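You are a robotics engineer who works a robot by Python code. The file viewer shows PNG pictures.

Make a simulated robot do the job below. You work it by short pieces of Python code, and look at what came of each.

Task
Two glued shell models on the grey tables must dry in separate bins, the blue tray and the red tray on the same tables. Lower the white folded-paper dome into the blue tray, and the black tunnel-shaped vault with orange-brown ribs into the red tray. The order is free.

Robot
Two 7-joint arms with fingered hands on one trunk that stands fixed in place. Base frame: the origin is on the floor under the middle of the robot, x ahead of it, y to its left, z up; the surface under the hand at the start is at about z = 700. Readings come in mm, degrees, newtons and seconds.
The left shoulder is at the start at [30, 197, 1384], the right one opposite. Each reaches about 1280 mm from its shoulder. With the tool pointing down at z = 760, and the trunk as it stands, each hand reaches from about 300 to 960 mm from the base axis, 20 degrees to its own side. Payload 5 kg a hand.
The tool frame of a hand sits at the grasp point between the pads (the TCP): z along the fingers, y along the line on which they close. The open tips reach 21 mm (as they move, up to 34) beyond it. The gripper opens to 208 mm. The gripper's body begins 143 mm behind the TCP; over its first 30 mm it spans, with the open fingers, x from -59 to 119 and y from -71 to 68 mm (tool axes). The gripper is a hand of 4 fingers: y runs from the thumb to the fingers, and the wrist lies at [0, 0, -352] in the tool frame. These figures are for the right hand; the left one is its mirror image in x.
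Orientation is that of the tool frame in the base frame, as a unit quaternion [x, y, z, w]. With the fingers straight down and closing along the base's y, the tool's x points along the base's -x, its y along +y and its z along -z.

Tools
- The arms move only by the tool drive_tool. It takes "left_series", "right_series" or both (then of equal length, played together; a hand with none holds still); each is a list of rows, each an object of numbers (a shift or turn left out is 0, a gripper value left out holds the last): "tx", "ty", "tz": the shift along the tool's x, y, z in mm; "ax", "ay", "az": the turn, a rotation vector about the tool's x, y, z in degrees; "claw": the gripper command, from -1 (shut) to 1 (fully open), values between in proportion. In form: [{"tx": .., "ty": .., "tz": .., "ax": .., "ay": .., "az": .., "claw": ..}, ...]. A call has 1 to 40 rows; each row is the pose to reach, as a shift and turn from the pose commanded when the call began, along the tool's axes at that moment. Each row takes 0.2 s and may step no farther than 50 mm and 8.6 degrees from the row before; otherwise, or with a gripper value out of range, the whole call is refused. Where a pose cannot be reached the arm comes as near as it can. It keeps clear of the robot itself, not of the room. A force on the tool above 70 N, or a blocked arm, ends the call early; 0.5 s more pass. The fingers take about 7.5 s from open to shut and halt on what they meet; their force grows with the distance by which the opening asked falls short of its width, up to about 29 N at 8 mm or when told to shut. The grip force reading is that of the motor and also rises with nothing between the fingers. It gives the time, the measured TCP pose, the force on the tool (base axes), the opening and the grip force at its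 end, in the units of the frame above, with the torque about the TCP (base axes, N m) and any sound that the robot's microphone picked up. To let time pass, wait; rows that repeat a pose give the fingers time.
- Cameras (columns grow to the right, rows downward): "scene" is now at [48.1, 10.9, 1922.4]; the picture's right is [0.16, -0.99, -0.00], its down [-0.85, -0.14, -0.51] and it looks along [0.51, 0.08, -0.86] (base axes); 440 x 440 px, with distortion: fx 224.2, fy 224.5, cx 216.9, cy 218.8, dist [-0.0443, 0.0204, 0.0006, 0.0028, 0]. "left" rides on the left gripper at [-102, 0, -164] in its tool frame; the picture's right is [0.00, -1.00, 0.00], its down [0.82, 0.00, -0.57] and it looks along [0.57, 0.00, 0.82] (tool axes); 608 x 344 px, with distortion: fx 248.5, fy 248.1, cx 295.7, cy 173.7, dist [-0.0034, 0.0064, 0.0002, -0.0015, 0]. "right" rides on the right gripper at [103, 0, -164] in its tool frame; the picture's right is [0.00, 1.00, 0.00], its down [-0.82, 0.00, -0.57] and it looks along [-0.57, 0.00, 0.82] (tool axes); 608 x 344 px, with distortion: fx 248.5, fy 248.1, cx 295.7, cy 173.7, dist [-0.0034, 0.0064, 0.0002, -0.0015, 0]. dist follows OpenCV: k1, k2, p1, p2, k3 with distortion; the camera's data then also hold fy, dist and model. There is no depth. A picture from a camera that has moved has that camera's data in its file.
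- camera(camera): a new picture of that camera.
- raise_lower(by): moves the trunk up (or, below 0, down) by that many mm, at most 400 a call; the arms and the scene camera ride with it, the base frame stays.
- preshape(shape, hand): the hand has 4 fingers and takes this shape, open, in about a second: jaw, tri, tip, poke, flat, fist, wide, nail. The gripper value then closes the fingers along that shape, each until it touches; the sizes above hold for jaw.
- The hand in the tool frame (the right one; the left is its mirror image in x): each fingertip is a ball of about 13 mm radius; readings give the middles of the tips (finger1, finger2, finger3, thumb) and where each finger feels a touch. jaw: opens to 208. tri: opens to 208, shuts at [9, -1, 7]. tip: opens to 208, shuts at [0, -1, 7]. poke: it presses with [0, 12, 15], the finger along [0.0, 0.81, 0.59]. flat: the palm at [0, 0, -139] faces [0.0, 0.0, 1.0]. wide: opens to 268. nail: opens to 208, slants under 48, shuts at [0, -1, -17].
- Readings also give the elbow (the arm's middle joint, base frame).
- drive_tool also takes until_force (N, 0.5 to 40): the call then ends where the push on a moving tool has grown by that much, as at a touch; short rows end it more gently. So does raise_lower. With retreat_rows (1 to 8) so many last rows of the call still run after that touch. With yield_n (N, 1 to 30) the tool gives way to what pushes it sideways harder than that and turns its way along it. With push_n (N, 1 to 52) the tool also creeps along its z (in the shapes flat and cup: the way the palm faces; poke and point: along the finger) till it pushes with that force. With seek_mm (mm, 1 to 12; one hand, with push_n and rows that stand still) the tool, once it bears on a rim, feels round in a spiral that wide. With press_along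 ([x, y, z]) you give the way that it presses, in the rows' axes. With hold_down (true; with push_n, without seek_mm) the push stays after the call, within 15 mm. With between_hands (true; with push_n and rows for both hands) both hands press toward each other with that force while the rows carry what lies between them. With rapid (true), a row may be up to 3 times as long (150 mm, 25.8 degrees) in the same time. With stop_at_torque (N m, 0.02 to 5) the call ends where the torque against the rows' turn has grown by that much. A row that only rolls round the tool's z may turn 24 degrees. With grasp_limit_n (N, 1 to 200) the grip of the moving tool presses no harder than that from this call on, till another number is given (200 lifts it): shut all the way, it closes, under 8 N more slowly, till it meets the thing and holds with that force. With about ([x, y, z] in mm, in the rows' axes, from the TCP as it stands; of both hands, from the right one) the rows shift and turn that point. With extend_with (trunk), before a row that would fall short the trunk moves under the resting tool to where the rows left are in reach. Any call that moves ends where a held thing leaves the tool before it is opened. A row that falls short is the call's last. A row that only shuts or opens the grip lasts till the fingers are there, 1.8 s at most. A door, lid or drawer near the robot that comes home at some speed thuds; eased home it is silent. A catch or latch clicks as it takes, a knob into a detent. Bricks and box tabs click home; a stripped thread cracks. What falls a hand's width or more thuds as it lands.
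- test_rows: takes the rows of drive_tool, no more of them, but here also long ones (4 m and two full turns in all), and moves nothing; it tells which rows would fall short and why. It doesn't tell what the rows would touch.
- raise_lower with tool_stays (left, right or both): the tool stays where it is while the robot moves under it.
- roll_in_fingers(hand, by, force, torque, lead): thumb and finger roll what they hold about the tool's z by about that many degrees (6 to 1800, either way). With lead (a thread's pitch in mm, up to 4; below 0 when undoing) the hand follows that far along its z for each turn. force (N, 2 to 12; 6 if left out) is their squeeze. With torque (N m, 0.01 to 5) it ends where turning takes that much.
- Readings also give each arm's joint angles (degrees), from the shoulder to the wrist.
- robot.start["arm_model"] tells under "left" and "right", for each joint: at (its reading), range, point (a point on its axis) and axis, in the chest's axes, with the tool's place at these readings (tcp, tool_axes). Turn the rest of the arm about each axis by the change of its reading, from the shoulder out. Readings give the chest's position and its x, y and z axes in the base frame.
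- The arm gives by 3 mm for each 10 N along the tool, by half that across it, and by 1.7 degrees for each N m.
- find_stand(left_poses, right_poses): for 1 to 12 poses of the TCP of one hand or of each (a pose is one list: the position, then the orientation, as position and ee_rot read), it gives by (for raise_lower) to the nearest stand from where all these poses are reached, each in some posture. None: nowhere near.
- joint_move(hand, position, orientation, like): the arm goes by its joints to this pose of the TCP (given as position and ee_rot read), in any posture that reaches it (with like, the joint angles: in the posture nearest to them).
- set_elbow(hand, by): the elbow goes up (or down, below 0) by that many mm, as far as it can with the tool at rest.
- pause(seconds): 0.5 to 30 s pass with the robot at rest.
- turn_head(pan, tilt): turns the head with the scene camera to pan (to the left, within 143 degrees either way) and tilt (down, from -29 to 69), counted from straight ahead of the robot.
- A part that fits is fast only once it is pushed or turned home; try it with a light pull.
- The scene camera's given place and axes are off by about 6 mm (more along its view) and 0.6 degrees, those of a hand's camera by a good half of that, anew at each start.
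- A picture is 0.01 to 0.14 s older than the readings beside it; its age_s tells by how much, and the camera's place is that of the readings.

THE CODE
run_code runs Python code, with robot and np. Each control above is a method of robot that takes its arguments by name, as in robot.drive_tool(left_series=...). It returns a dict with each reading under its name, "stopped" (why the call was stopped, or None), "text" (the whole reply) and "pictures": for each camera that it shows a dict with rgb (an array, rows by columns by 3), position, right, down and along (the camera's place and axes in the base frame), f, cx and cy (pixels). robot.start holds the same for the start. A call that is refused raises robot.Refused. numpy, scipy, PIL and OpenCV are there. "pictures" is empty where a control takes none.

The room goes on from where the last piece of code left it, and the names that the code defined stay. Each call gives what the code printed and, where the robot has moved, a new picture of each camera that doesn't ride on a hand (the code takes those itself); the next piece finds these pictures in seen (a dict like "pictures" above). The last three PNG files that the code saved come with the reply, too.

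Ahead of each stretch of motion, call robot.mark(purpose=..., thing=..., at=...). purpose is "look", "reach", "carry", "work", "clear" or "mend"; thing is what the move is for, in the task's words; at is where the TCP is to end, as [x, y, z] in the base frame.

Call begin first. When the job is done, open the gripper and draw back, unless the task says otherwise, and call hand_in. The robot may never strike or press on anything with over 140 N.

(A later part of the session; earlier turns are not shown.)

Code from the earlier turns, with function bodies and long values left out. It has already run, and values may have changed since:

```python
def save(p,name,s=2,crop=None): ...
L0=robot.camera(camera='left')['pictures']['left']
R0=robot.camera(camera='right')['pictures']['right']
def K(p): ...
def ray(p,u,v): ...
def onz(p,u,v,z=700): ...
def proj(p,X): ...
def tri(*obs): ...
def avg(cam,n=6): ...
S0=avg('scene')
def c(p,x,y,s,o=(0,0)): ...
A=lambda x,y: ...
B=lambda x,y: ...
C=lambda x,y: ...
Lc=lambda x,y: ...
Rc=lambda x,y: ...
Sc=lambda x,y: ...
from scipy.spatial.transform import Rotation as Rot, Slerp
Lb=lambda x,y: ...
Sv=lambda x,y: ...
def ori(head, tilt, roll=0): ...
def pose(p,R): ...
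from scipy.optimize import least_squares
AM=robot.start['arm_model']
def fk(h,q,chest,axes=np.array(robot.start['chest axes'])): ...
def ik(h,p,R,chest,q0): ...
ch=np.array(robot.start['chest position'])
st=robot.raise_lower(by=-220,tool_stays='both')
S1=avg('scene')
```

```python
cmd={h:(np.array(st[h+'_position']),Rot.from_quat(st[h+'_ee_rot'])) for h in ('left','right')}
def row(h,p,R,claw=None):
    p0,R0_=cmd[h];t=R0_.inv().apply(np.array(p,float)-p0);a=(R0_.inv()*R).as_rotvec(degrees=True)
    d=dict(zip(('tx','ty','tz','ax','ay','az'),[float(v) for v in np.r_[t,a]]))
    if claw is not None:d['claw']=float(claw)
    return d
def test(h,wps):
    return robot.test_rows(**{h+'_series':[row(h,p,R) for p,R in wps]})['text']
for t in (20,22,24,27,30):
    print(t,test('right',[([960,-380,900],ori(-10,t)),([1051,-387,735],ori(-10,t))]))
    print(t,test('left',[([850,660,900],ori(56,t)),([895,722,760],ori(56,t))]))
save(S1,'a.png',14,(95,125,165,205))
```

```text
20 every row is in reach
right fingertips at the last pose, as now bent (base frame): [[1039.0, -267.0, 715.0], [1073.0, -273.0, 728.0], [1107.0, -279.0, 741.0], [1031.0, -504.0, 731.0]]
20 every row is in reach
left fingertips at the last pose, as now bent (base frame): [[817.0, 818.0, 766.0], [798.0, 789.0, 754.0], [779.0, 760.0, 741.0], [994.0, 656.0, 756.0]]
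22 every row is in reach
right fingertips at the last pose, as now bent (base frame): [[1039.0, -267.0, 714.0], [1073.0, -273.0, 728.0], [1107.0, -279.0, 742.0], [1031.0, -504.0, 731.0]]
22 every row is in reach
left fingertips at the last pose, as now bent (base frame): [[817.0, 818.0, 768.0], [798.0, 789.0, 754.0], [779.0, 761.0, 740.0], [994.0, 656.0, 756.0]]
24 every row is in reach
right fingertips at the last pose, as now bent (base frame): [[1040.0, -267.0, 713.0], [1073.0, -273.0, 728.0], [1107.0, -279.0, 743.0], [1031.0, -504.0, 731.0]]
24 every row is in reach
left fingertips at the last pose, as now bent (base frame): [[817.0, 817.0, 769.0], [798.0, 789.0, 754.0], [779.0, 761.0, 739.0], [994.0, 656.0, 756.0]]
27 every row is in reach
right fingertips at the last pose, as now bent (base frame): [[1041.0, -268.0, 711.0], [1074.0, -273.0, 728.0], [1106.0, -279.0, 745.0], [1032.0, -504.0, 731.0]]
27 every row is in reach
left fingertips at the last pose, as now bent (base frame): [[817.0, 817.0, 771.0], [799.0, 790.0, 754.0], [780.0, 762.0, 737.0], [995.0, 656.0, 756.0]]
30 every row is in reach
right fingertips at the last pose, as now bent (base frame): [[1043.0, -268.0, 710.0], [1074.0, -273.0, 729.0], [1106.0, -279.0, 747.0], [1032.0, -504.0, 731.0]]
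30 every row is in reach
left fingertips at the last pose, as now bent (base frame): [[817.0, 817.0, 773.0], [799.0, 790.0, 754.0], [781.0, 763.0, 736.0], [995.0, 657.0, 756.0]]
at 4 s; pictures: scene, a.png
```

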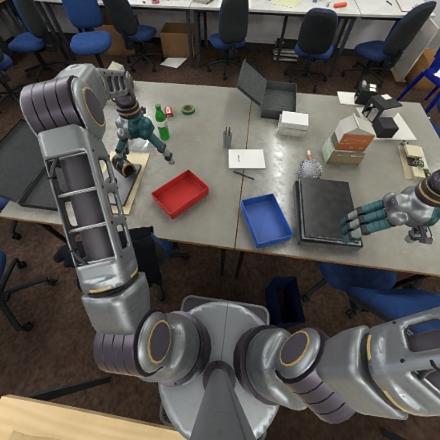

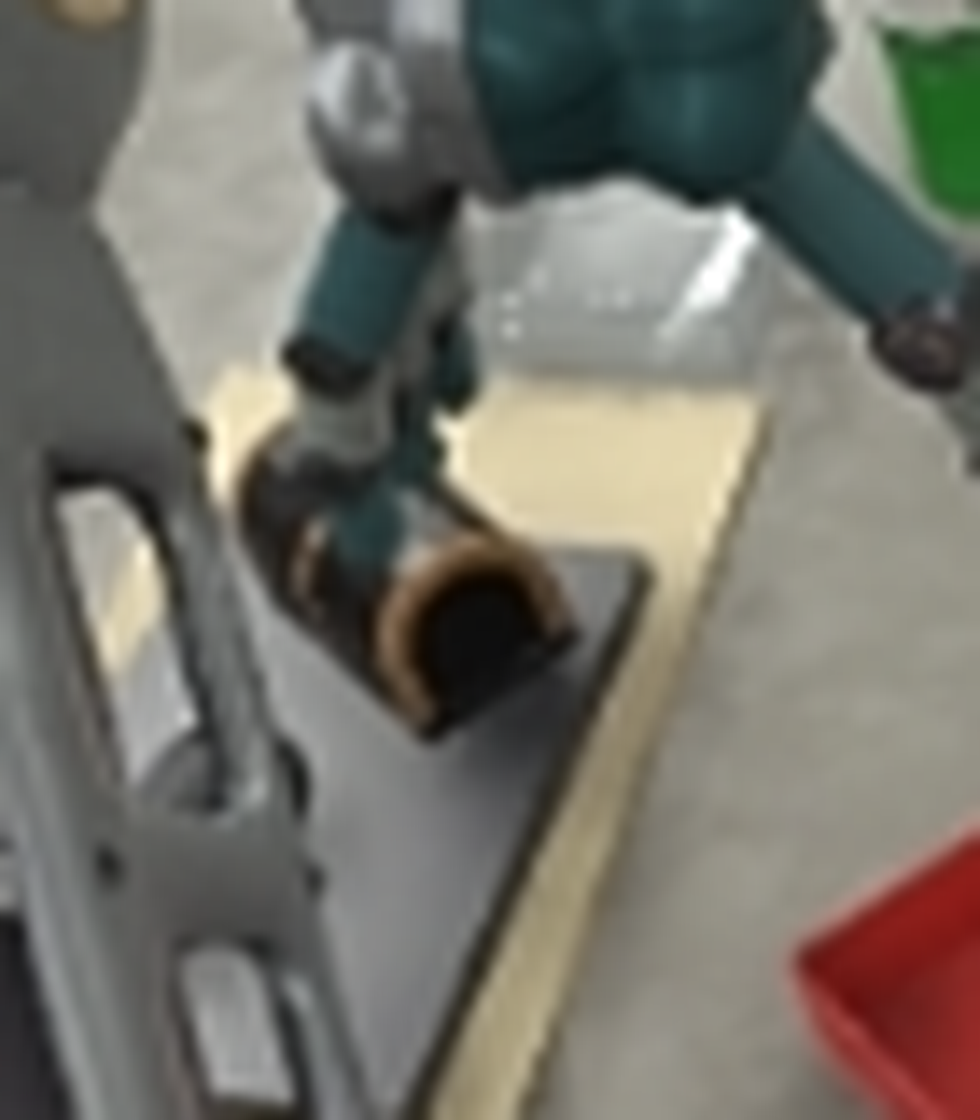

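```python
from scipy.interpolate import CubicSpline, PchipInterpolator
def plan(h,wps,step=40,astep=6,claw=None,claw0=None,nmin=2):
    p0,R0_=cmd[h]
    P=np.array([p0]+[np.array(w[0],float) for w in wps]);Rs=Rot.concatenate([R0_]+[w[1] for w in wps])
    seg=[max(np.linalg.norm(P[i+1]-P[i])/step,np.degrees((Rs[i].inv()*Rs[i+1]).magnitude())/astep,1e-3) for i in range(len(wps))]
    s=np.r_[0,np.cumsum(seg)];n=max(nmin,int(np.ceil(s[-1]*1.25)))
    u=np.arange(1,n+1)/n;u=(0.5*u+0.5*(3*u**2-2*u**3))*s[-1];u=np.minimum(u,s[-1])
    pp=PchipInterpolator(s,P)(u);rr=Slerp(s,Rs)(u)
    return [(pp[i],rr[i]) for i in range(n)]
def go(h,wps,step=40,astep=6,claw=None,show=True,**kw):
    global st
    pts=plan(h,wps,step,astep)
    st=robot.drive_tool(**{h+'_series':[row(h,p,R,claw) for p,R in pts]},**kw)
    cmd[h]=pts[-1] if not st['stopped'] else (np.array(st[h+'_position']),Rot.from_quat(st[h+'_ee_rot']))
    if show: rep(h)
    return st
def rep(h):
    o='left' if h=='right' else 'right'
    print('stopped:',st['stopped']);print('\n'.join(l for l in st['text'].split('\n') if not l.startswith(o)))
robot.mark(purpose='reach',thing='white folded-paper dome',at=[985,-376,885])
go('right',[([985,-376,885],ori(-10,24))],step=45)
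R1=avg('right',4);save(R1,'r.png',2)
```

```text
stopped: None
clock: 8.1
right_position: [984.0, -375.1, 888.5]
right_ee_rot: [0.085, 0.975, -0.018, 0.206]
right_wrist_force: [-0.7, -1.2, -0.7]
right_torque: [0.02, 0.0, -0.03]
right_width: 207.7
right_gripper_force: 0.0
right_shape: jaw
right_fingertips: [[37.4, 116.4, 9.3], [0.1, 115.4, 8.9], [-37.7, 115.5, 8.9], [-0.1, -118.5, 6.0]]
right_joint angles: [9.6, 51.9, 1.3, 64.8, -31.4, 38.7, -72.9]
right_elbow: [426.1, -350.0, 1389.0]
right joints allow a turn about the tool's z of: [290.0, -110.0]
trunk travel left (down, up): [-16.0, 474.0]
chest position: [5.7, 0.5, 1162.6]
chest axes: [[1.0, 0.0001, -0.0049], [-0.0001, 1.0, -0.0003], [0.0049, 0.0003, 1.0]]
head pan, tilt: [9.3, 59.0]
at 8 s; pictures: scene, r.png
```

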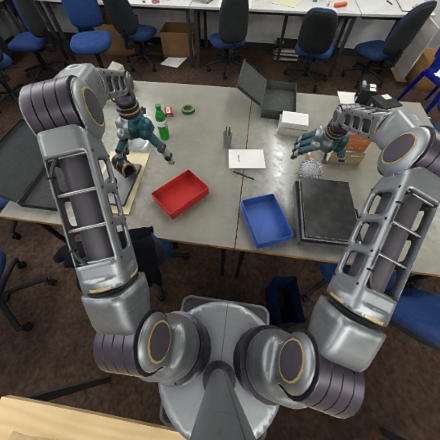

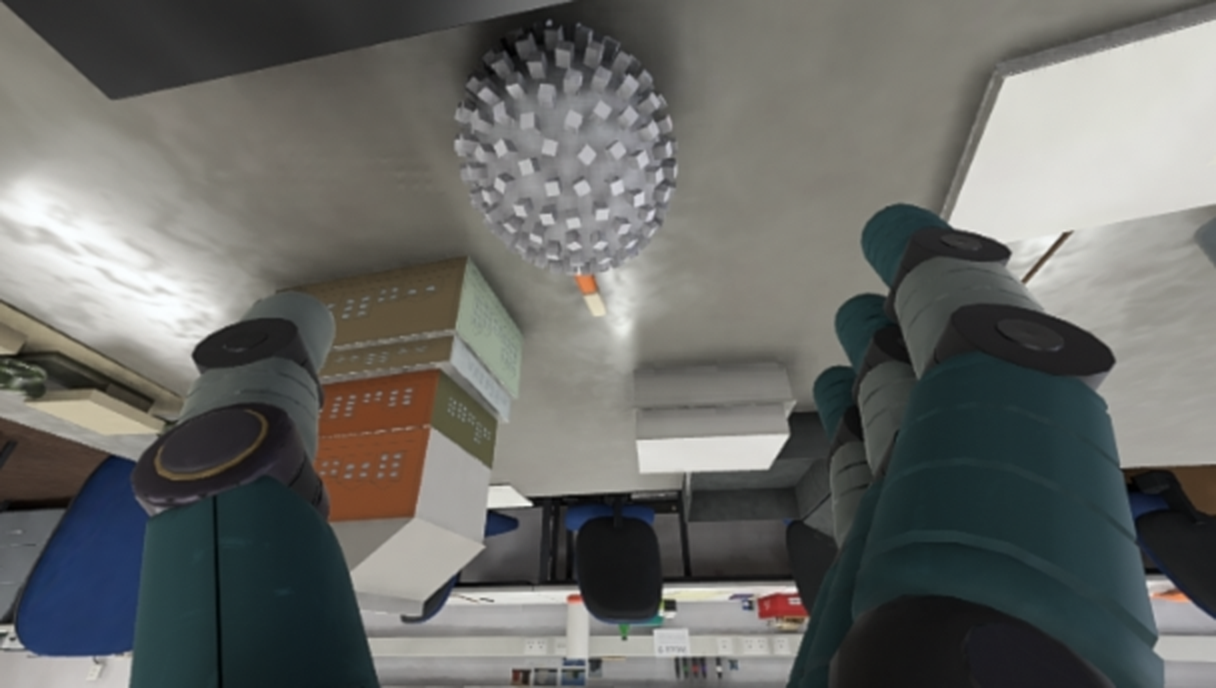

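```python
R1c=lambda x,y:c(R1,x,y,2)
print(R1['position'])
print('case far right',tri(R1c(111,99),Rc(553,545)))
print('box corner',tri(R1c(468,257),C(90,335)))
print('glue end',tri(R1c(599,316),C(365,508)))
print('white stack',tri(R1c(636,368),C(385,652)))
save(R1,'a.png',7,(215,0,355,165))
save(S1,'b.png',20,(288,145,332,190))
save(R0,'c.png',14,(305,260,380,315))
```

```text
[ 825.9 -346.5  996.5]
case far right (array([ 916. , -570.1,  794.6]), array([0.2, 0.2]))
box corner (array([1136.9, -512.6,  700.1]), array([0.6, 0.6]))
glue end (array([1226.7, -410.2,  715. ]), array([0.7, 0.7]))
white stack (array([1377. , -387.9,  696.3]), array([2.1, 2.1]))
at 8 s; pictures: a.png, b.png, c.png
```

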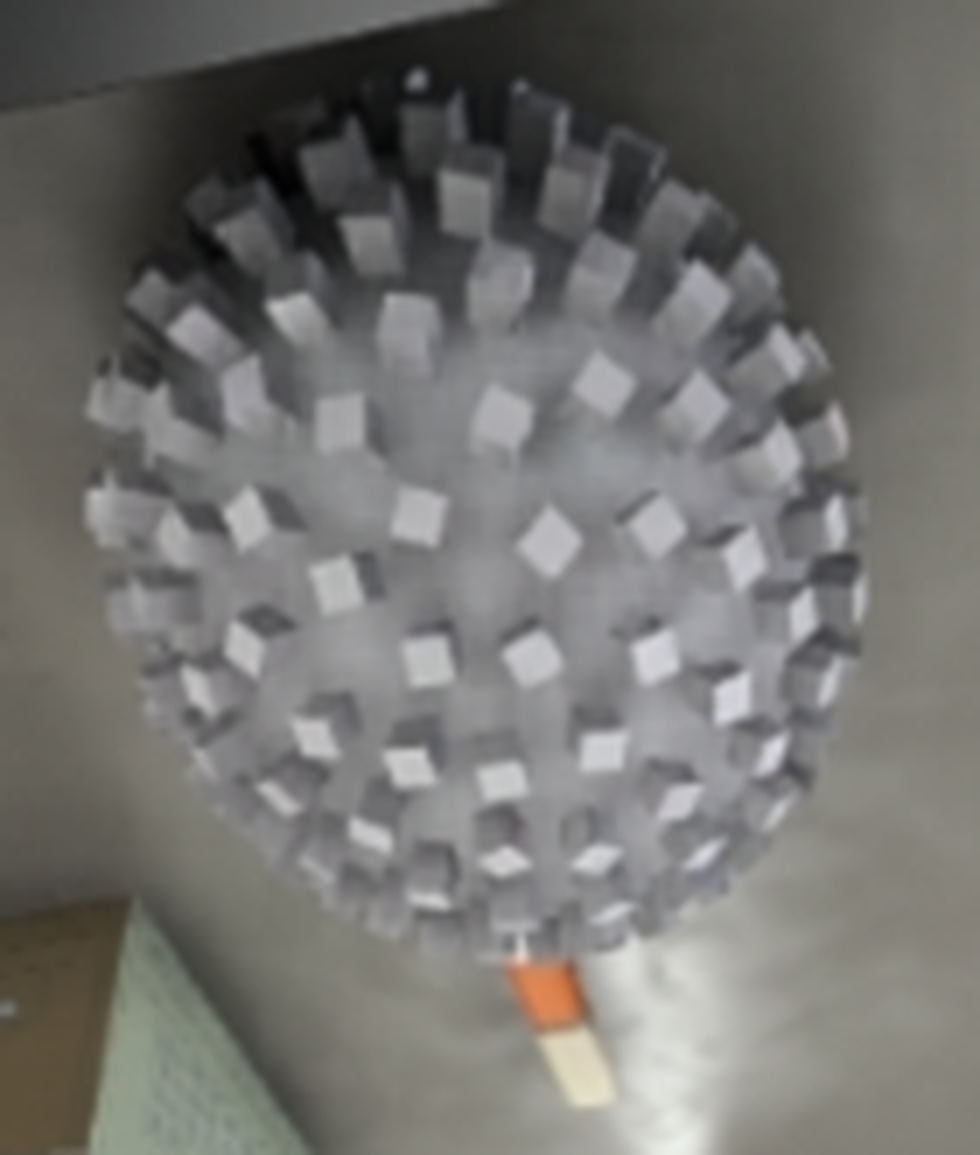

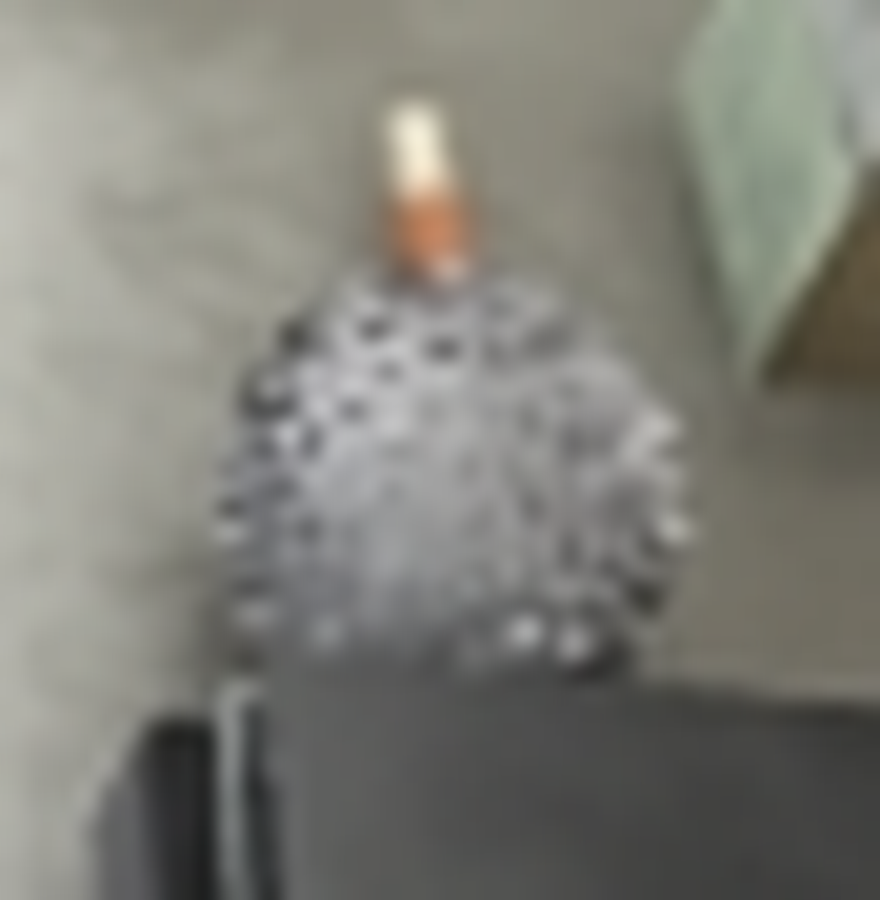

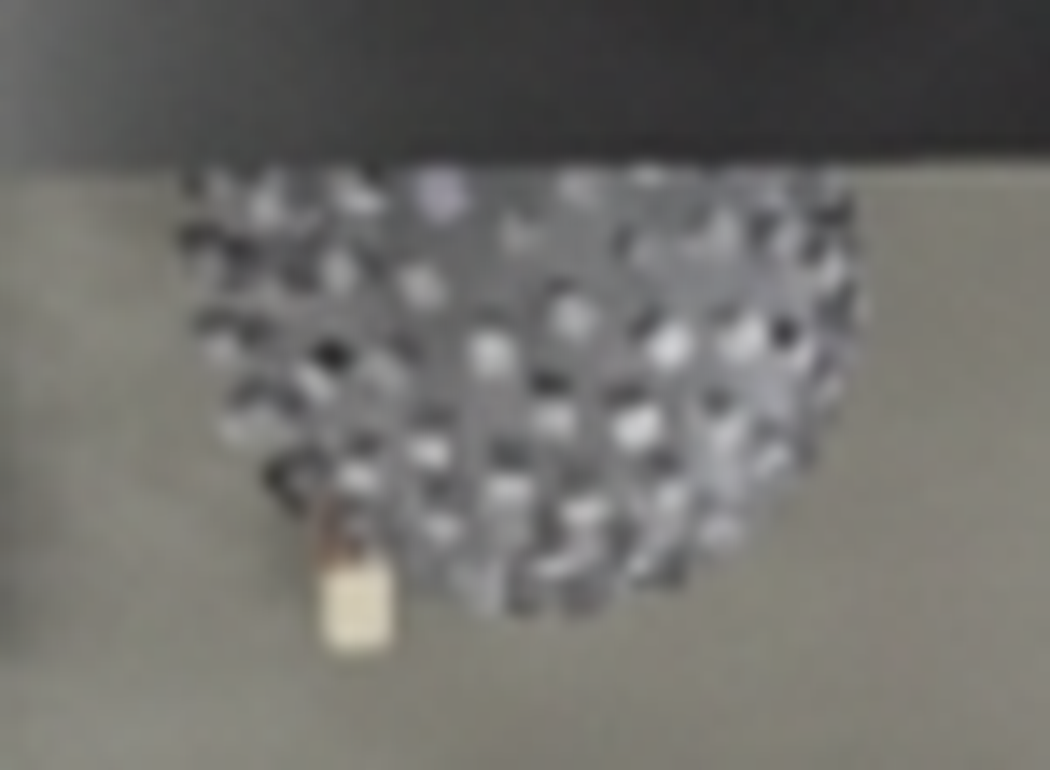

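```python
o1=[c(R1,x,y,7,(215,0)) for x,y in [(417,68),(520,80),(625,127),(715,200),(770,265),(820,345),(848,430),(865,560),(866,610),(858,670),(810,795),(725,895),(620,950),(510,963),(380,930),(305,872),(195,770),(145,712),(108,615),(85,515),(88,410),(127,300),(188,200),(255,135),(320,103)]]
o0=[c(R0,x,y,14,(305,260)) for x,y in [(180,180),(178,240),(193,335),(218,432),(275,500),(470,600),(520,615),(590,612),(680,585),(738,538),(810,460),(845,385),(866,290),(858,210)]]
def res(v,obs):
    cc=v[:3];sc=np.array([v[3],v[3],v[4]]);out=[]
    for p,u,w in obs:
        o=(np.array(p['position'])-cc)/sc;d=ray(p,u,w)/sc
        t=-o@d/(d@d);tmax=(700-p['position'][2])/ray(p,u,w)[2];t=min(t,tmax)
        out.append((np.linalg.norm(o+t*d)-1)*v[3])
    return np.array(out)
s=least_squares(res,[1030,-390,720,65,65],args=(o1+o0,));print(s.x,s.fun.round(1))
s2=least_squares(lambda v:res(np.r_[v,v[3]],o1+o0),[1030,-390,720,65]);print(s2.x,s2.fun.round(1))
print('case far edge',onz(*R1c(575,0),795),onz(*Rc(765,541),795))
print('glue',onz(*c(R1,545,965,7,(215,0)),712))
```

```text
[1026.26 -396.68  728.68   68.73   76.19] [ 2.6  0.9 -1.4 -2.9 -3.1 -2.4 -2.1 -0.6  0.7  1.9  3.8  4.8  4.   2.1
 -0.8 -4.4 -4.  -1.7 -1.1  0.8  1.8  1.5  2.   2.3  1.6 -2.3 -1.3 -0.2
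  3.1  1.8 -1.9 -0.9 -1.  -0.7 -1.7 -0.5 -0.2  0.5 -0.8]
[1024.64 -396.46  733.88   69.18] [ 3.9  2.3  0.1 -1.9 -2.6 -2.5 -2.7 -1.7 -0.4  0.8  3.3  5.2  5.1  3.3
 -0.  -4.3 -4.8 -2.8 -2.5 -0.7  0.6  0.9  2.1  3.1  2.8 -1.8 -1.5 -0.8
  2.6  1.7 -0.6  0.6  0.5  0.3 -1.3 -1.2 -1.5 -1.2 -2.3]
case far edge [ 912.43 -367.44  795.  ] [ 908.89 -321.56  795.  ]
glue [1165.14 -411.98  712.  ]
at 8 s; pictures: none, as the robot has not moved
```

```python
def res3(v,obs):
    cc=v[:3];sc=v[3:6];Q=Rot.from_euler('z',v[6],degrees=True).inv();out=[]
    for p,u,w in obs:
        r=ray(p,u,w);o=Q.apply(np.array(p['position'])-cc)/sc;d=Q.apply(r)/sc
        t=min(-o@d/(d@d),(700-p['position'][2])/r[2])
        out.append((np.linalg.norm(o+t*d)-1)*68)
    return np.array(out)
for a0 in (0,40,-40):
    s=least_squares(res3,[1025,-396,735,75,65,60,a0],args=(o1+o0,));print(s.x,np.std(s.fun))
for t in (18,20,22):
    G=ori(-10,t);pg=np.array([1022,-395.5,740])
    print(t,test('right',[(pg,G)]))
    print(' cam',pg+G.apply([103,0,-164]),'body',pg+G.apply([119,0,-143]),pg+G.apply([119,-70,-143]), ik('right',pg,G,np.array(st['chest position']),np.array(st['right_joint angles'])))
Rr=lambda x,y:c(S1,x,y,12,(230,185))
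save(S1,'a.png',12,(230,185,305,255))
save(S1,'b.png',12,(145,160,220,230))
```

```text
[1030.04 -396.04  733.07   79.28   67.58   63.84    6.86] 1.0786745356729566
[1030.04 -396.04  733.07   79.28   67.58   63.84    6.86] 1.0786745356203626
[1030.04 -396.04  733.07   79.28   67.58   63.84 -353.14] 1.0786745354847833
18 every row is in reach
right fingertips at the last pose, as now bent (base frame): [[1009.0, -275.0, 721.0], [1044.0, -282.0, 733.0], [1078.0, -288.0, 744.0], [1002.0, -513.0, 735.0]]
 cam [ 875.62 -369.69  864.14] body [ 867.03 -368.17  839.23] [ 854.87 -437.11  839.23] (array([ 14.04,  75.83,   4.74,  32.52, -28.25,  51.12, -83.02]), np.float64(0.014741076662838314))
20 every row is in reach
right fingertips at the last pose, as now bent (base frame): [[1010.0, -276.0, 720.0], [1044.0, -282.0, 733.0], [1078.0, -288.0, 746.0], [1002.0, -513.0, 736.0]]
 cam [ 871.44 -368.95  858.88] body [ 863.71 -367.59  833.68] [ 851.55 -436.53  833.68] (array([ 14.18,  73.06,   4.03,  38.92, -29.23,  45.78, -80.89]), np.float64(0.00913293656876525))
22 every row is in reach
right fingertips at the last pose, as now bent (base frame): [[1010.0, -276.0, 719.0], [1044.0, -282.0, 733.0], [1078.0, -288.0, 747.0], [1002.0, -513.0, 736.0]]
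 cam [ 867.45 -368.25  853.47] body [ 860.59 -367.04  828.01] [ 848.43 -435.97  828.01] (array([ 14.2 ,  70.93,   3.23,  44.04, -30.22,  40.99, -78.92]), np.float64(0.006108699883025545))
at 8 s; pictures: scene, a.png, b.png
```

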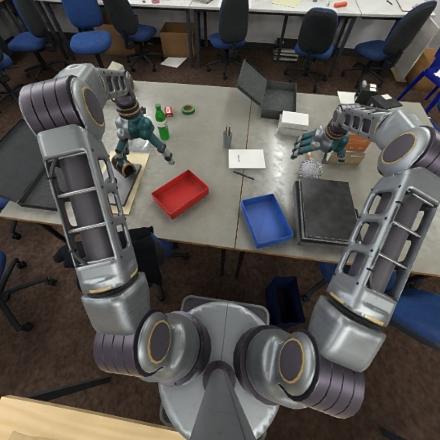

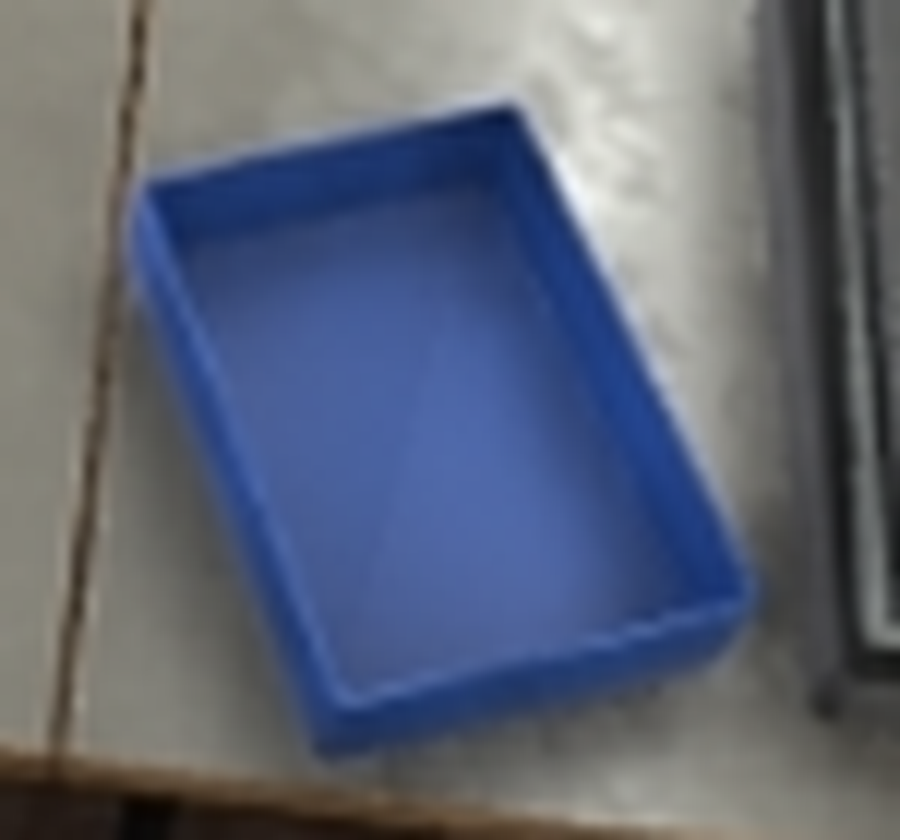

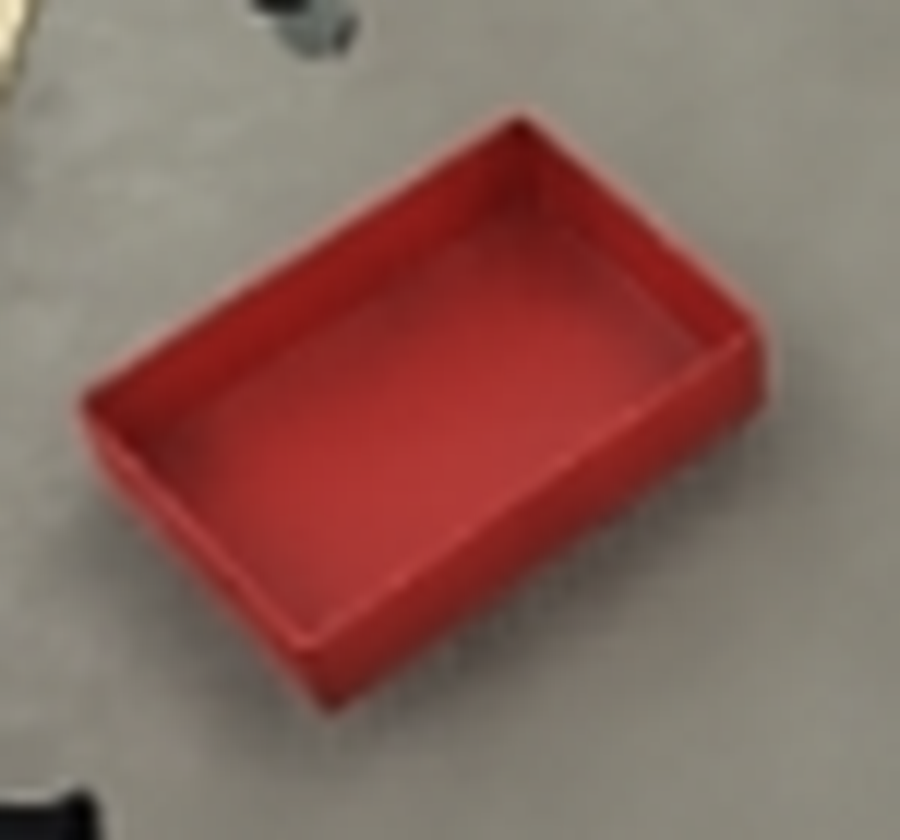

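```python
Bl=lambda x,y:c(S1,x,y,12,(230,185)); Rd=lambda x,y:c(S1,x,y,12,(145,160)); S1c=lambda x,y:c(S1,x,y,3); B0=lambda x,y:c(S0,x,y,12,(225,200))
R0['n']='right';R1['n']='right';L0['n']='left';S0['n']='scene';S1['n']='scene'
save(R0,'a.png',6,(410,60,608,200))
save(L0,'b.png',8,(490,80,608,240))
save(L0,'c.png',5,(280,0,530,200))
for z in (755,760,765,770):
    b=np.array([onz(*Bl(*xy),z) for xy in [(135,178),(516,93),(757,600),(343,712)]]);r=np.array([onz(*Rd(*xy),z) for xy in [(74,402),(522,106),(766,325),(303,652)]])
    print(z,b.mean(0),np.linalg.norm(b-np.roll(b,-1,0),axis=1),r.mean(0),np.linalg.norm(r-np.roll(r,-1,0),axis=1),b[3],r[3])
print(onz(*Bl(320,758)),onz(*Rd(330,718)))
```

```text
755 [ 658.06 -133.17  755.  ] [177.11 258.19 174.8  260.51] [751.09 329.63 755.  ] [256.72 178.69 256.81 175.26] [ 502.17 -106.33  755.  ] [594.78 340.56 755.  ]
760 [ 654.83 -132.4   760.  ] [176.18 256.82 173.88 259.13] [747.37 327.95 760.  ] [255.37 177.75 255.46 174.34] [ 499.76 -105.71  760.  ] [591.88 338.82 760.  ]
765 [ 651.6  -131.64  765.  ] [175.25 255.46 172.96 257.76] [743.65 326.27 765.  ] [254.01 176.8  254.1  173.41] [ 497.36 -105.09  765.  ] [588.99 337.08 765.  ]
770 [ 648.37 -130.88  770.  ] [174.31 254.1  172.03 256.38] [739.93 324.59 770.  ] [252.66 175.86 252.74 172.49] [ 494.95 -104.47  770.  ] [586.09 335.34 770.  ]
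[ 506.87 -105.38  700.  ] [595.73 338.95 700.  ]
at 8 s; pictures: a.png, b.png, c.png
```

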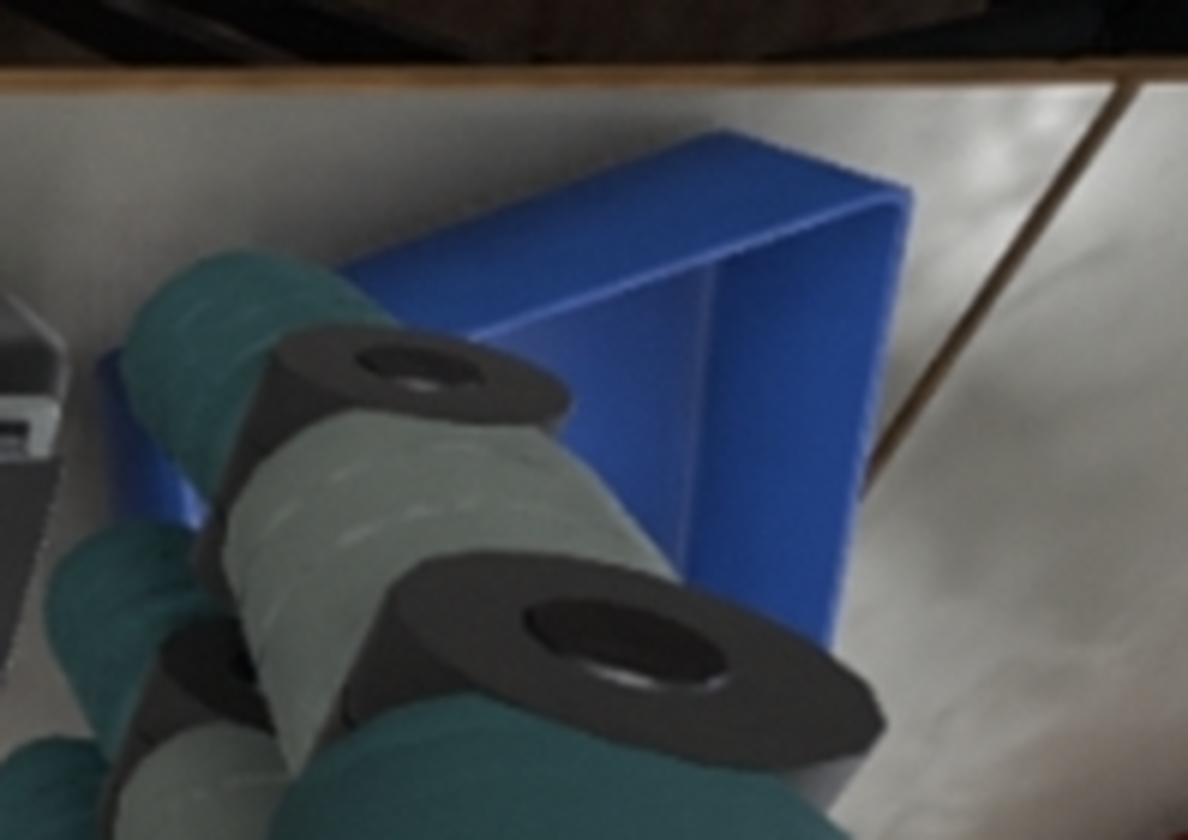

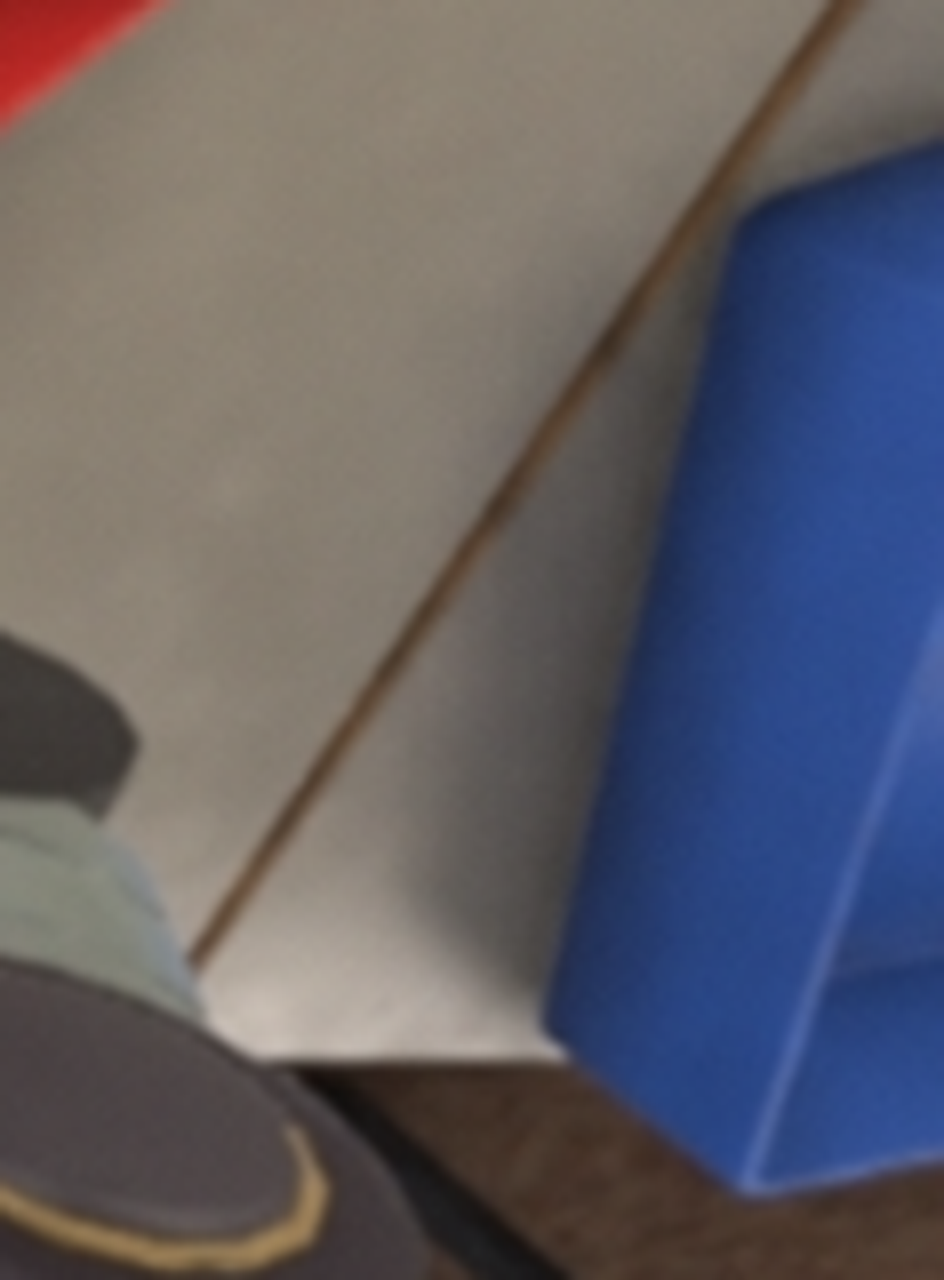

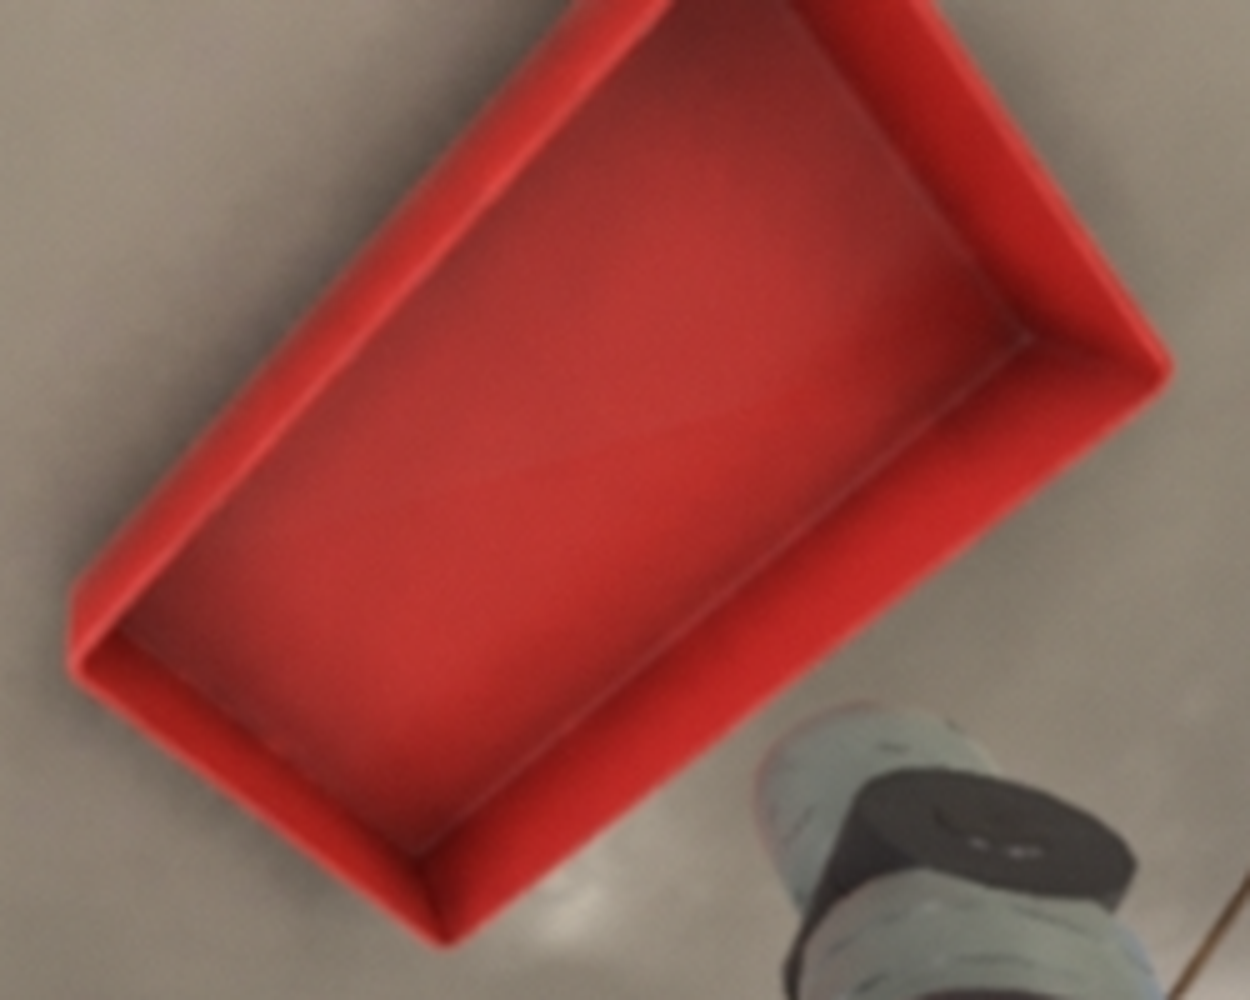

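```python
Ra=lambda x,y:c(R0,x,y,6,(410,60));Lb2=lambda x,y:c(L0,x,y,8,(490,80));Lr=lambda x,y:c(L0,x,y,5,(280,0))
def corr(p,e):
    M=np.array([p['right'],p['down'],p['along']]).T
    M2=M@Rot.from_rotvec(e[3:],degrees=True).as_matrix()
    q=dict(p);q['position']=np.array(p['position'])+M@e[:3];q['right'],q['down'],q['along']=M2.T;return q
# tray corners: (tray, sx, sy, top)
TO=[(0,1,1,1,Bl(135,178)),(0,1,-1,1,Bl(516,93)),(0,-1,-1,1,Bl(757,600)),(0,-1,1,1,Bl(343,712)),(0,-1,1,0,Bl(320,758)),
(0,-1,1,1,Ra(915,187)),(0,-1,1,0,Ra(722,127)),(0,-1,-1,0,Ra(97,358)),(0,-1,1,1,Lb2(743,1200)),(0,-1,1,0,Lb2(541,1030)),(0,1,1,0,Lb2(738,212)),
(1,-1,1,1,Rd(74,402)),(1,1,1,1,Rd(522,106)),(1,1,-1,1,Rd(766,325)),(1,-1,-1,1,Rd(303,652)),(1,-1,-1,0,Rd(330,718)),(1,1,-1,0,Rd(768,402)),
(1,-1,1,1,Lr(66,670)),(1,-1,1,0,Lr(72,592)),(1,-1,-1,1,Lr(445,952)),(1,1,-1,1,Lr(1178,370))]
PT=[([R1c(111,99),Rc(553,545),A(707,553),S1c(1045,546)],None),([R1c(468,257),C(90,335),A(535,366),c(S1,760,385,20,(288,145))],700),
([R1c(599,316),C(365,508),A(383,238),c(S1,415,100,20,(288,145))],None),([Rc(765,541),A(302,532)],None),
([B(367,935),Lc(483,355),S1c(386,641)],None),([Lb(765,290),Sv(448,700),c(S1,432,745,14,(95,125))],None),([Sc(697,790),Ra(1130,80),S1c(706,744)],700)]
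idx={'scene':0,'left':6,'right':12}
def tc(v,k,sx,sy,top):
    cx,cy,a=v[18+3*k:21+3*k];Lx,W,H=v[24:27];a=np.radians(a)
    return np.array([cx+sx*Lx/2*np.cos(a)-sy*W/2*np.sin(a),cy+sx*Lx/2*np.sin(a)+sy*W/2*np.cos(a),v[27]+H*top])
def ba(v):
    out=[]
    def r(X,o):
        p,u,w=o;i=idx[p['n']];return (proj(corr(p,v[i:i+6]),X)[0]-[u,w])/0.5
    for k,sx,sy,top,o in TO: out+=list(r(tc(v,k,sx,sy,top),o))
    for j,(obs,z) in enumerate(PT):
        X=v[28+3*j:31+3*j]
        for o in obs: out+=list(r(X,o))
        if z: out.append((X[2]-v[27])/1)
    out+=list(v[0:6]/[4,4,8,.4,.4,.4])+list(v[6:12]/[2.5,2.5,4,.25,.25,.25])+list(v[12:18]/[2.5,2.5,4,.25,.25,.25])+[(v[27]-700)/4]
    return np.array(out)
v0=np.r_[np.zeros(18),655,-132,23,747,328,-38,256,175,60,700,np.concatenate([tri(*o)[0] for o,z in PT])]
sb=least_squares(ba,v0);V=sb.x;print(V[:18].reshape(3,6),V[18:28],V[28:].reshape(-1,3),np.std(sb.fun),sep='\n')
print(np.sqrt(np.diag(np.linalg.inv(sb.jac.T@sb.jac)))[18:28])
def fix(p,n): i=idx[n];q=corr(p,V[i:i+6]);return q
oo=[(fix(p,'right'),u,w) for p,u,w in o1+o0]
s=least_squares(res3,[1025,-396,735,75,65,60,0],args=(oo,));print(s.x,np.std(s.fun))
os_=[(fix(p,'scene'),u,w) for p,u,w in [A(*xy) for xy in [(288,470),(293,410),(315,360),(360,332),(430,338),(475,390),(493,445),(475,490)]]]
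s=least_squares(res3,s.x,args=(oo+os_,));print(s.x,s.fun.round(1))
```

```text
[[ 3.49 -1.26 -9.58 -0.    0.37  0.64]
 [ 0.34 -1.58  3.35 -0.17  0.05 -0.13]
 [ 1.72 -0.32 -0.93  0.09  0.15 -0.05]]
[ 653.44 -145.6    23.58  754.37  317.65  -38.96  254.84  173.65   59.81
  701.74]
[[ 915.3  -567.01  794.86]
 [1133.43 -508.39  701.58]
 [1226.28 -406.34  713.98]
 [ 897.69 -321.08  800.57]
 [ 592.69  566.91  714.69]
 [ 811.81  656.5   740.33]
 [ 490.58  -12.79  701.78]]
0.6191257534419328
[2.31 2.17 0.22 2.36 2.09 0.24 1.14 0.88 0.77 2.26]
[1027.2  -392.84  735.97   79.05   67.04   61.17    6.6 ] 1.0020816058837478
[1025.5  -392.81  737.61   78.05   66.31   60.77    3.74] [ 0.9  0.5 -0.2 -0.7 -0.7 -0.1 -0.5 -0.5  0.1  0.5  0.9  1.3  1.1  0.4
 -0.7 -3.4 -2.1  0.3  0.2  1.1  1.  -0.3 -0.4 -0.1 -0.4  1.8  1.3  0.6
  3.   1.4 -1.4  0.2  0.5  1.  -0.2  0.6  0.7  1.4  0.6  0.8 -4.3 -1.1
 -0.2  0.2 -3.7  0.2 -3.2]
at 8 s; pictures: none, as the robot has not moved
```

```python
cl=lambda w: w/208*2-1
Gd=ori(-13,20);pg=np.array([1020,-392.5,750])
robot.mark(purpose='reach',thing='white folded-paper dome',at=pg.tolist())
go('right',[([1010,-388,815],ori(-12,21.5)),(pg,Gd)],step=18,claw=cl(180))
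R2=avg('right',4);save(R2,'r.png',2)
```

```text
stopped: None
clock: 11.2
right_position: [1020.5, -391.9, 750.3]
right_ee_rot: [0.111, 0.979, -0.02, 0.172]
right_wrist_force: [-0.3, 0.1, 0.1]
right_torque: [0.03, 0.01, 0.0]
right_width: 177.7
right_gripper_force: 0.1
right_shape: jaw
right_fingertips: [[37.1, 102.4, 8.8], [0.2, 102.3, 9.0], [-37.1, 102.0, 9.6], [0.4, -105.1, 6.3]]
right_joint angles: [12.8, 70.1, 2.2, 43.4, -29.5, 44.3, -75.8]
right_elbow: [483.7, -333.2, 1244.0]
right joints allow a turn about the tool's z of: [270.0, -100.0]
trunk travel left (down, up): [-16.0, 474.0]
chest position: [6.1, 0.5, 1162.5]
chest axes: [[1.0, 0.0, -0.0053], [0.0, 1.0, -0.0003], [0.0053, 0.0003, 1.0]]
head pan, tilt: [9.3, 59.0]
at 11 s; pictures: scene, r.png
```

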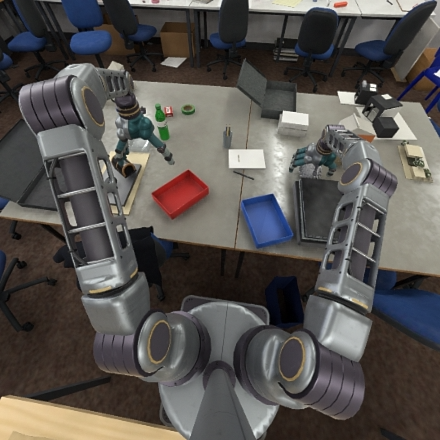

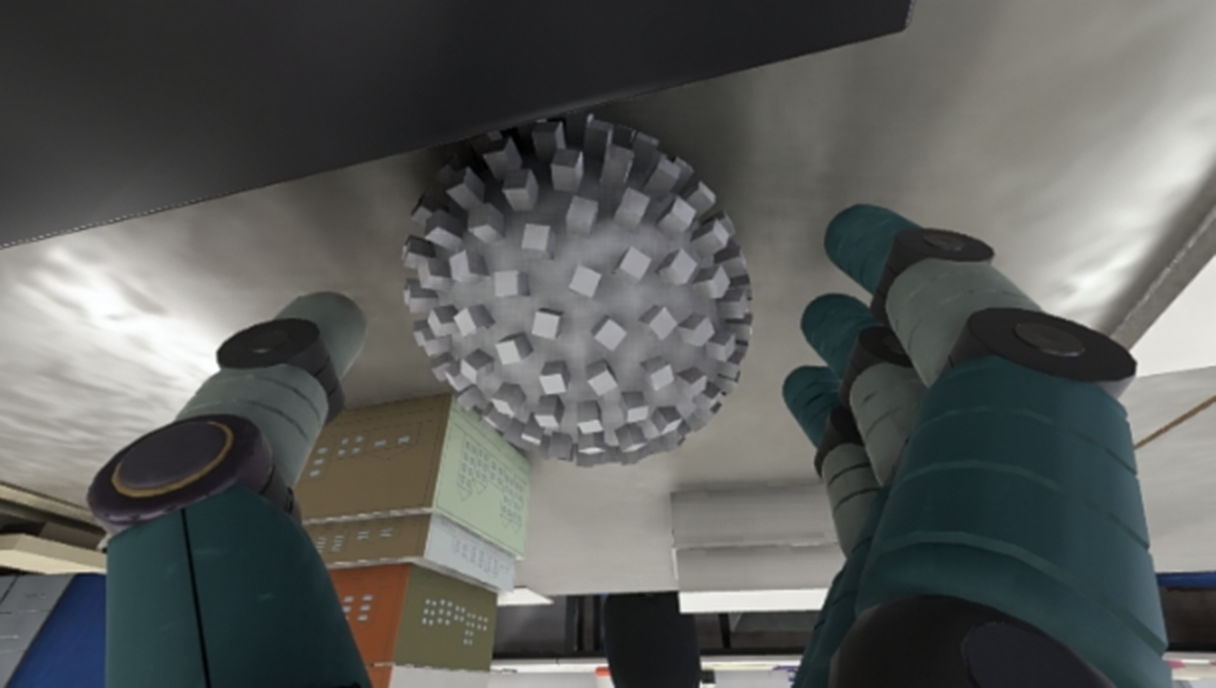

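```python
R2f=fix(R2,'right');R1f=fix(R1,'right')
o2=[c(R2f,x,y,2) for x,y in [(590,114),(635,128),(660,140),(692,165),(716,195),(735,232),(748,270),(752,310),(748,345),(738,380),(720,408),(685,440),(637,463),(590,467),(555,461),(520,449),(480,420),(437,378),(414,335),(404,298),(403,250),(412,212),(437,175)]]
s=least_squares(res3,s.x,args=(oo+o2,));print(s.x,s.fun.round(1))
for a,b in [((408,315),(546,323)),((500,268),(610,333)),((468,195),(585,281)),((372,240),(508,283)),((503,415),(601,379)),((342,420),(553,383)),((603,385),(662,374)),((550,541),(636,413)),((418,515),(590,425))]:
    X,e=tri(c(R1f,*a,7,(215,0)),c(R2f,*b,2));print(X,e)
print(tri(c(R2f,451,393,2),c(R1f,468,257,2)))
print(proj(R2f,[np.array(st['right_position'])+Rot.from_quat(st['right_ee_rot']).apply(t) for t in st['right_fingertips']])*2)
```

```text
[1026.35 -393.06  736.37   78.42   66.63   62.48    9.39] [ 1.1  1.   0.5  0.1  0.   0.4 -0.3 -0.8 -0.4 -0.3 -0.2  0.2  0.3  0.
 -0.7 -3.4 -2.3 -0.1 -0.5  0.1 -0.2 -1.5 -1.3 -0.7 -0.7  0.6  0.4  0.2
  3.   1.4 -1.7 -0.4 -0.3  0.2 -1.   0.2  0.7  1.7  1.2  0.1 -0.3 -0.
 -0.2 -0.8 -1.4 -1.  -0.8 -0.5  0.6  0.7  0.7  1.5  1.   0.4  0.3 -1.2
  0.1  0.6  0.8  1.   1.1 -0.1]
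[ 926.2 -376.9  824.1] [1.5 1.5]
[ 916.1 -365.1  835.7] [1.3 1.3]
[ 911.6 -367.2  831. ] [1.4 1.4]
[ 919.5 -379.8  821.3] [0.8 0.8]
[ 934.4 -369.4  830.3] [0.7 0.7]
[ 933.1 -381.6  830.3] [5.3 5.3]
[ 931.2 -359.1  832.8] [0.1 0.1]
[ 952.7 -367.2  827.3] [1.2 1.2]
[ 942.6 -376.7  833.8] [4.3 4.3]
(array([1124.5, -505.3,  708.9]), array([1.8, 1.8]))
[[864.52 223.78]
 [835.86 310.34]
 [811.64 380.61]
 [323.92 315.31]]
at 11 s; pictures: none, as the robot has not moved
```

```python
pg=np.array([1023,-392.5,742])
robot.mark(purpose='reach',thing='white folded-paper dome',at=pg.tolist())
p0=cmd['right'][0]
rows=[row('right',(p0+pg)/2,Gd,cl(165)),row('right',pg,Gd,cl(150)),row('right',pg,Gd,-1)]
st=robot.drive_tool(right_series=rows,grasp_limit_n=7);cmd['right']=(pg,Gd);rep('right')
R3=avg('right',2);save(R3,'r.png',2)
```

```text
stopped: None
clock: 15.2
right_position: [1022.5, -392.5, 742.7]
right_ee_rot: [0.111, 0.979, -0.02, 0.172]
right_wrist_force: [-0.2, 0.0, 0.1]
right_torque: [0.02, -0.04, 0.0]
right_width: 106.2
right_gripper_force: 7.3
right_shape: jaw
right_fingertips: [[36.8, 54.7, 8.7], [0.6, 61.3, 8.7], [-37.2, 64.6, 8.8], [-0.2, -74.0, 6.1]]
right_touch: [[31.6, 46.4, 4.1], [0.5, 51.2, 3.6], [-30.8, 54.8, 6.4], [2.3, -60.4, 8.4]]
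right_joint angles: [13.0, 71.2, 2.3, 42.1, -29.4, 44.5, -76.2]
right_elbow: [484.9, -331.3, 1234.7]
right joints allow a turn about the tool's z of: [270.0, -100.0]
trunk travel left (down, up): [-16.0, 474.0]
chest position: [6.2, 0.5, 1162.5]
chest axes: [[1.0, 0.0, -0.0053], [0.0, 1.0, -0.0002], [0.0053, 0.0002, 1.0]]
head pan, tilt: [9.3, 59.0]
at 15 s; pictures: scene, r.png
```

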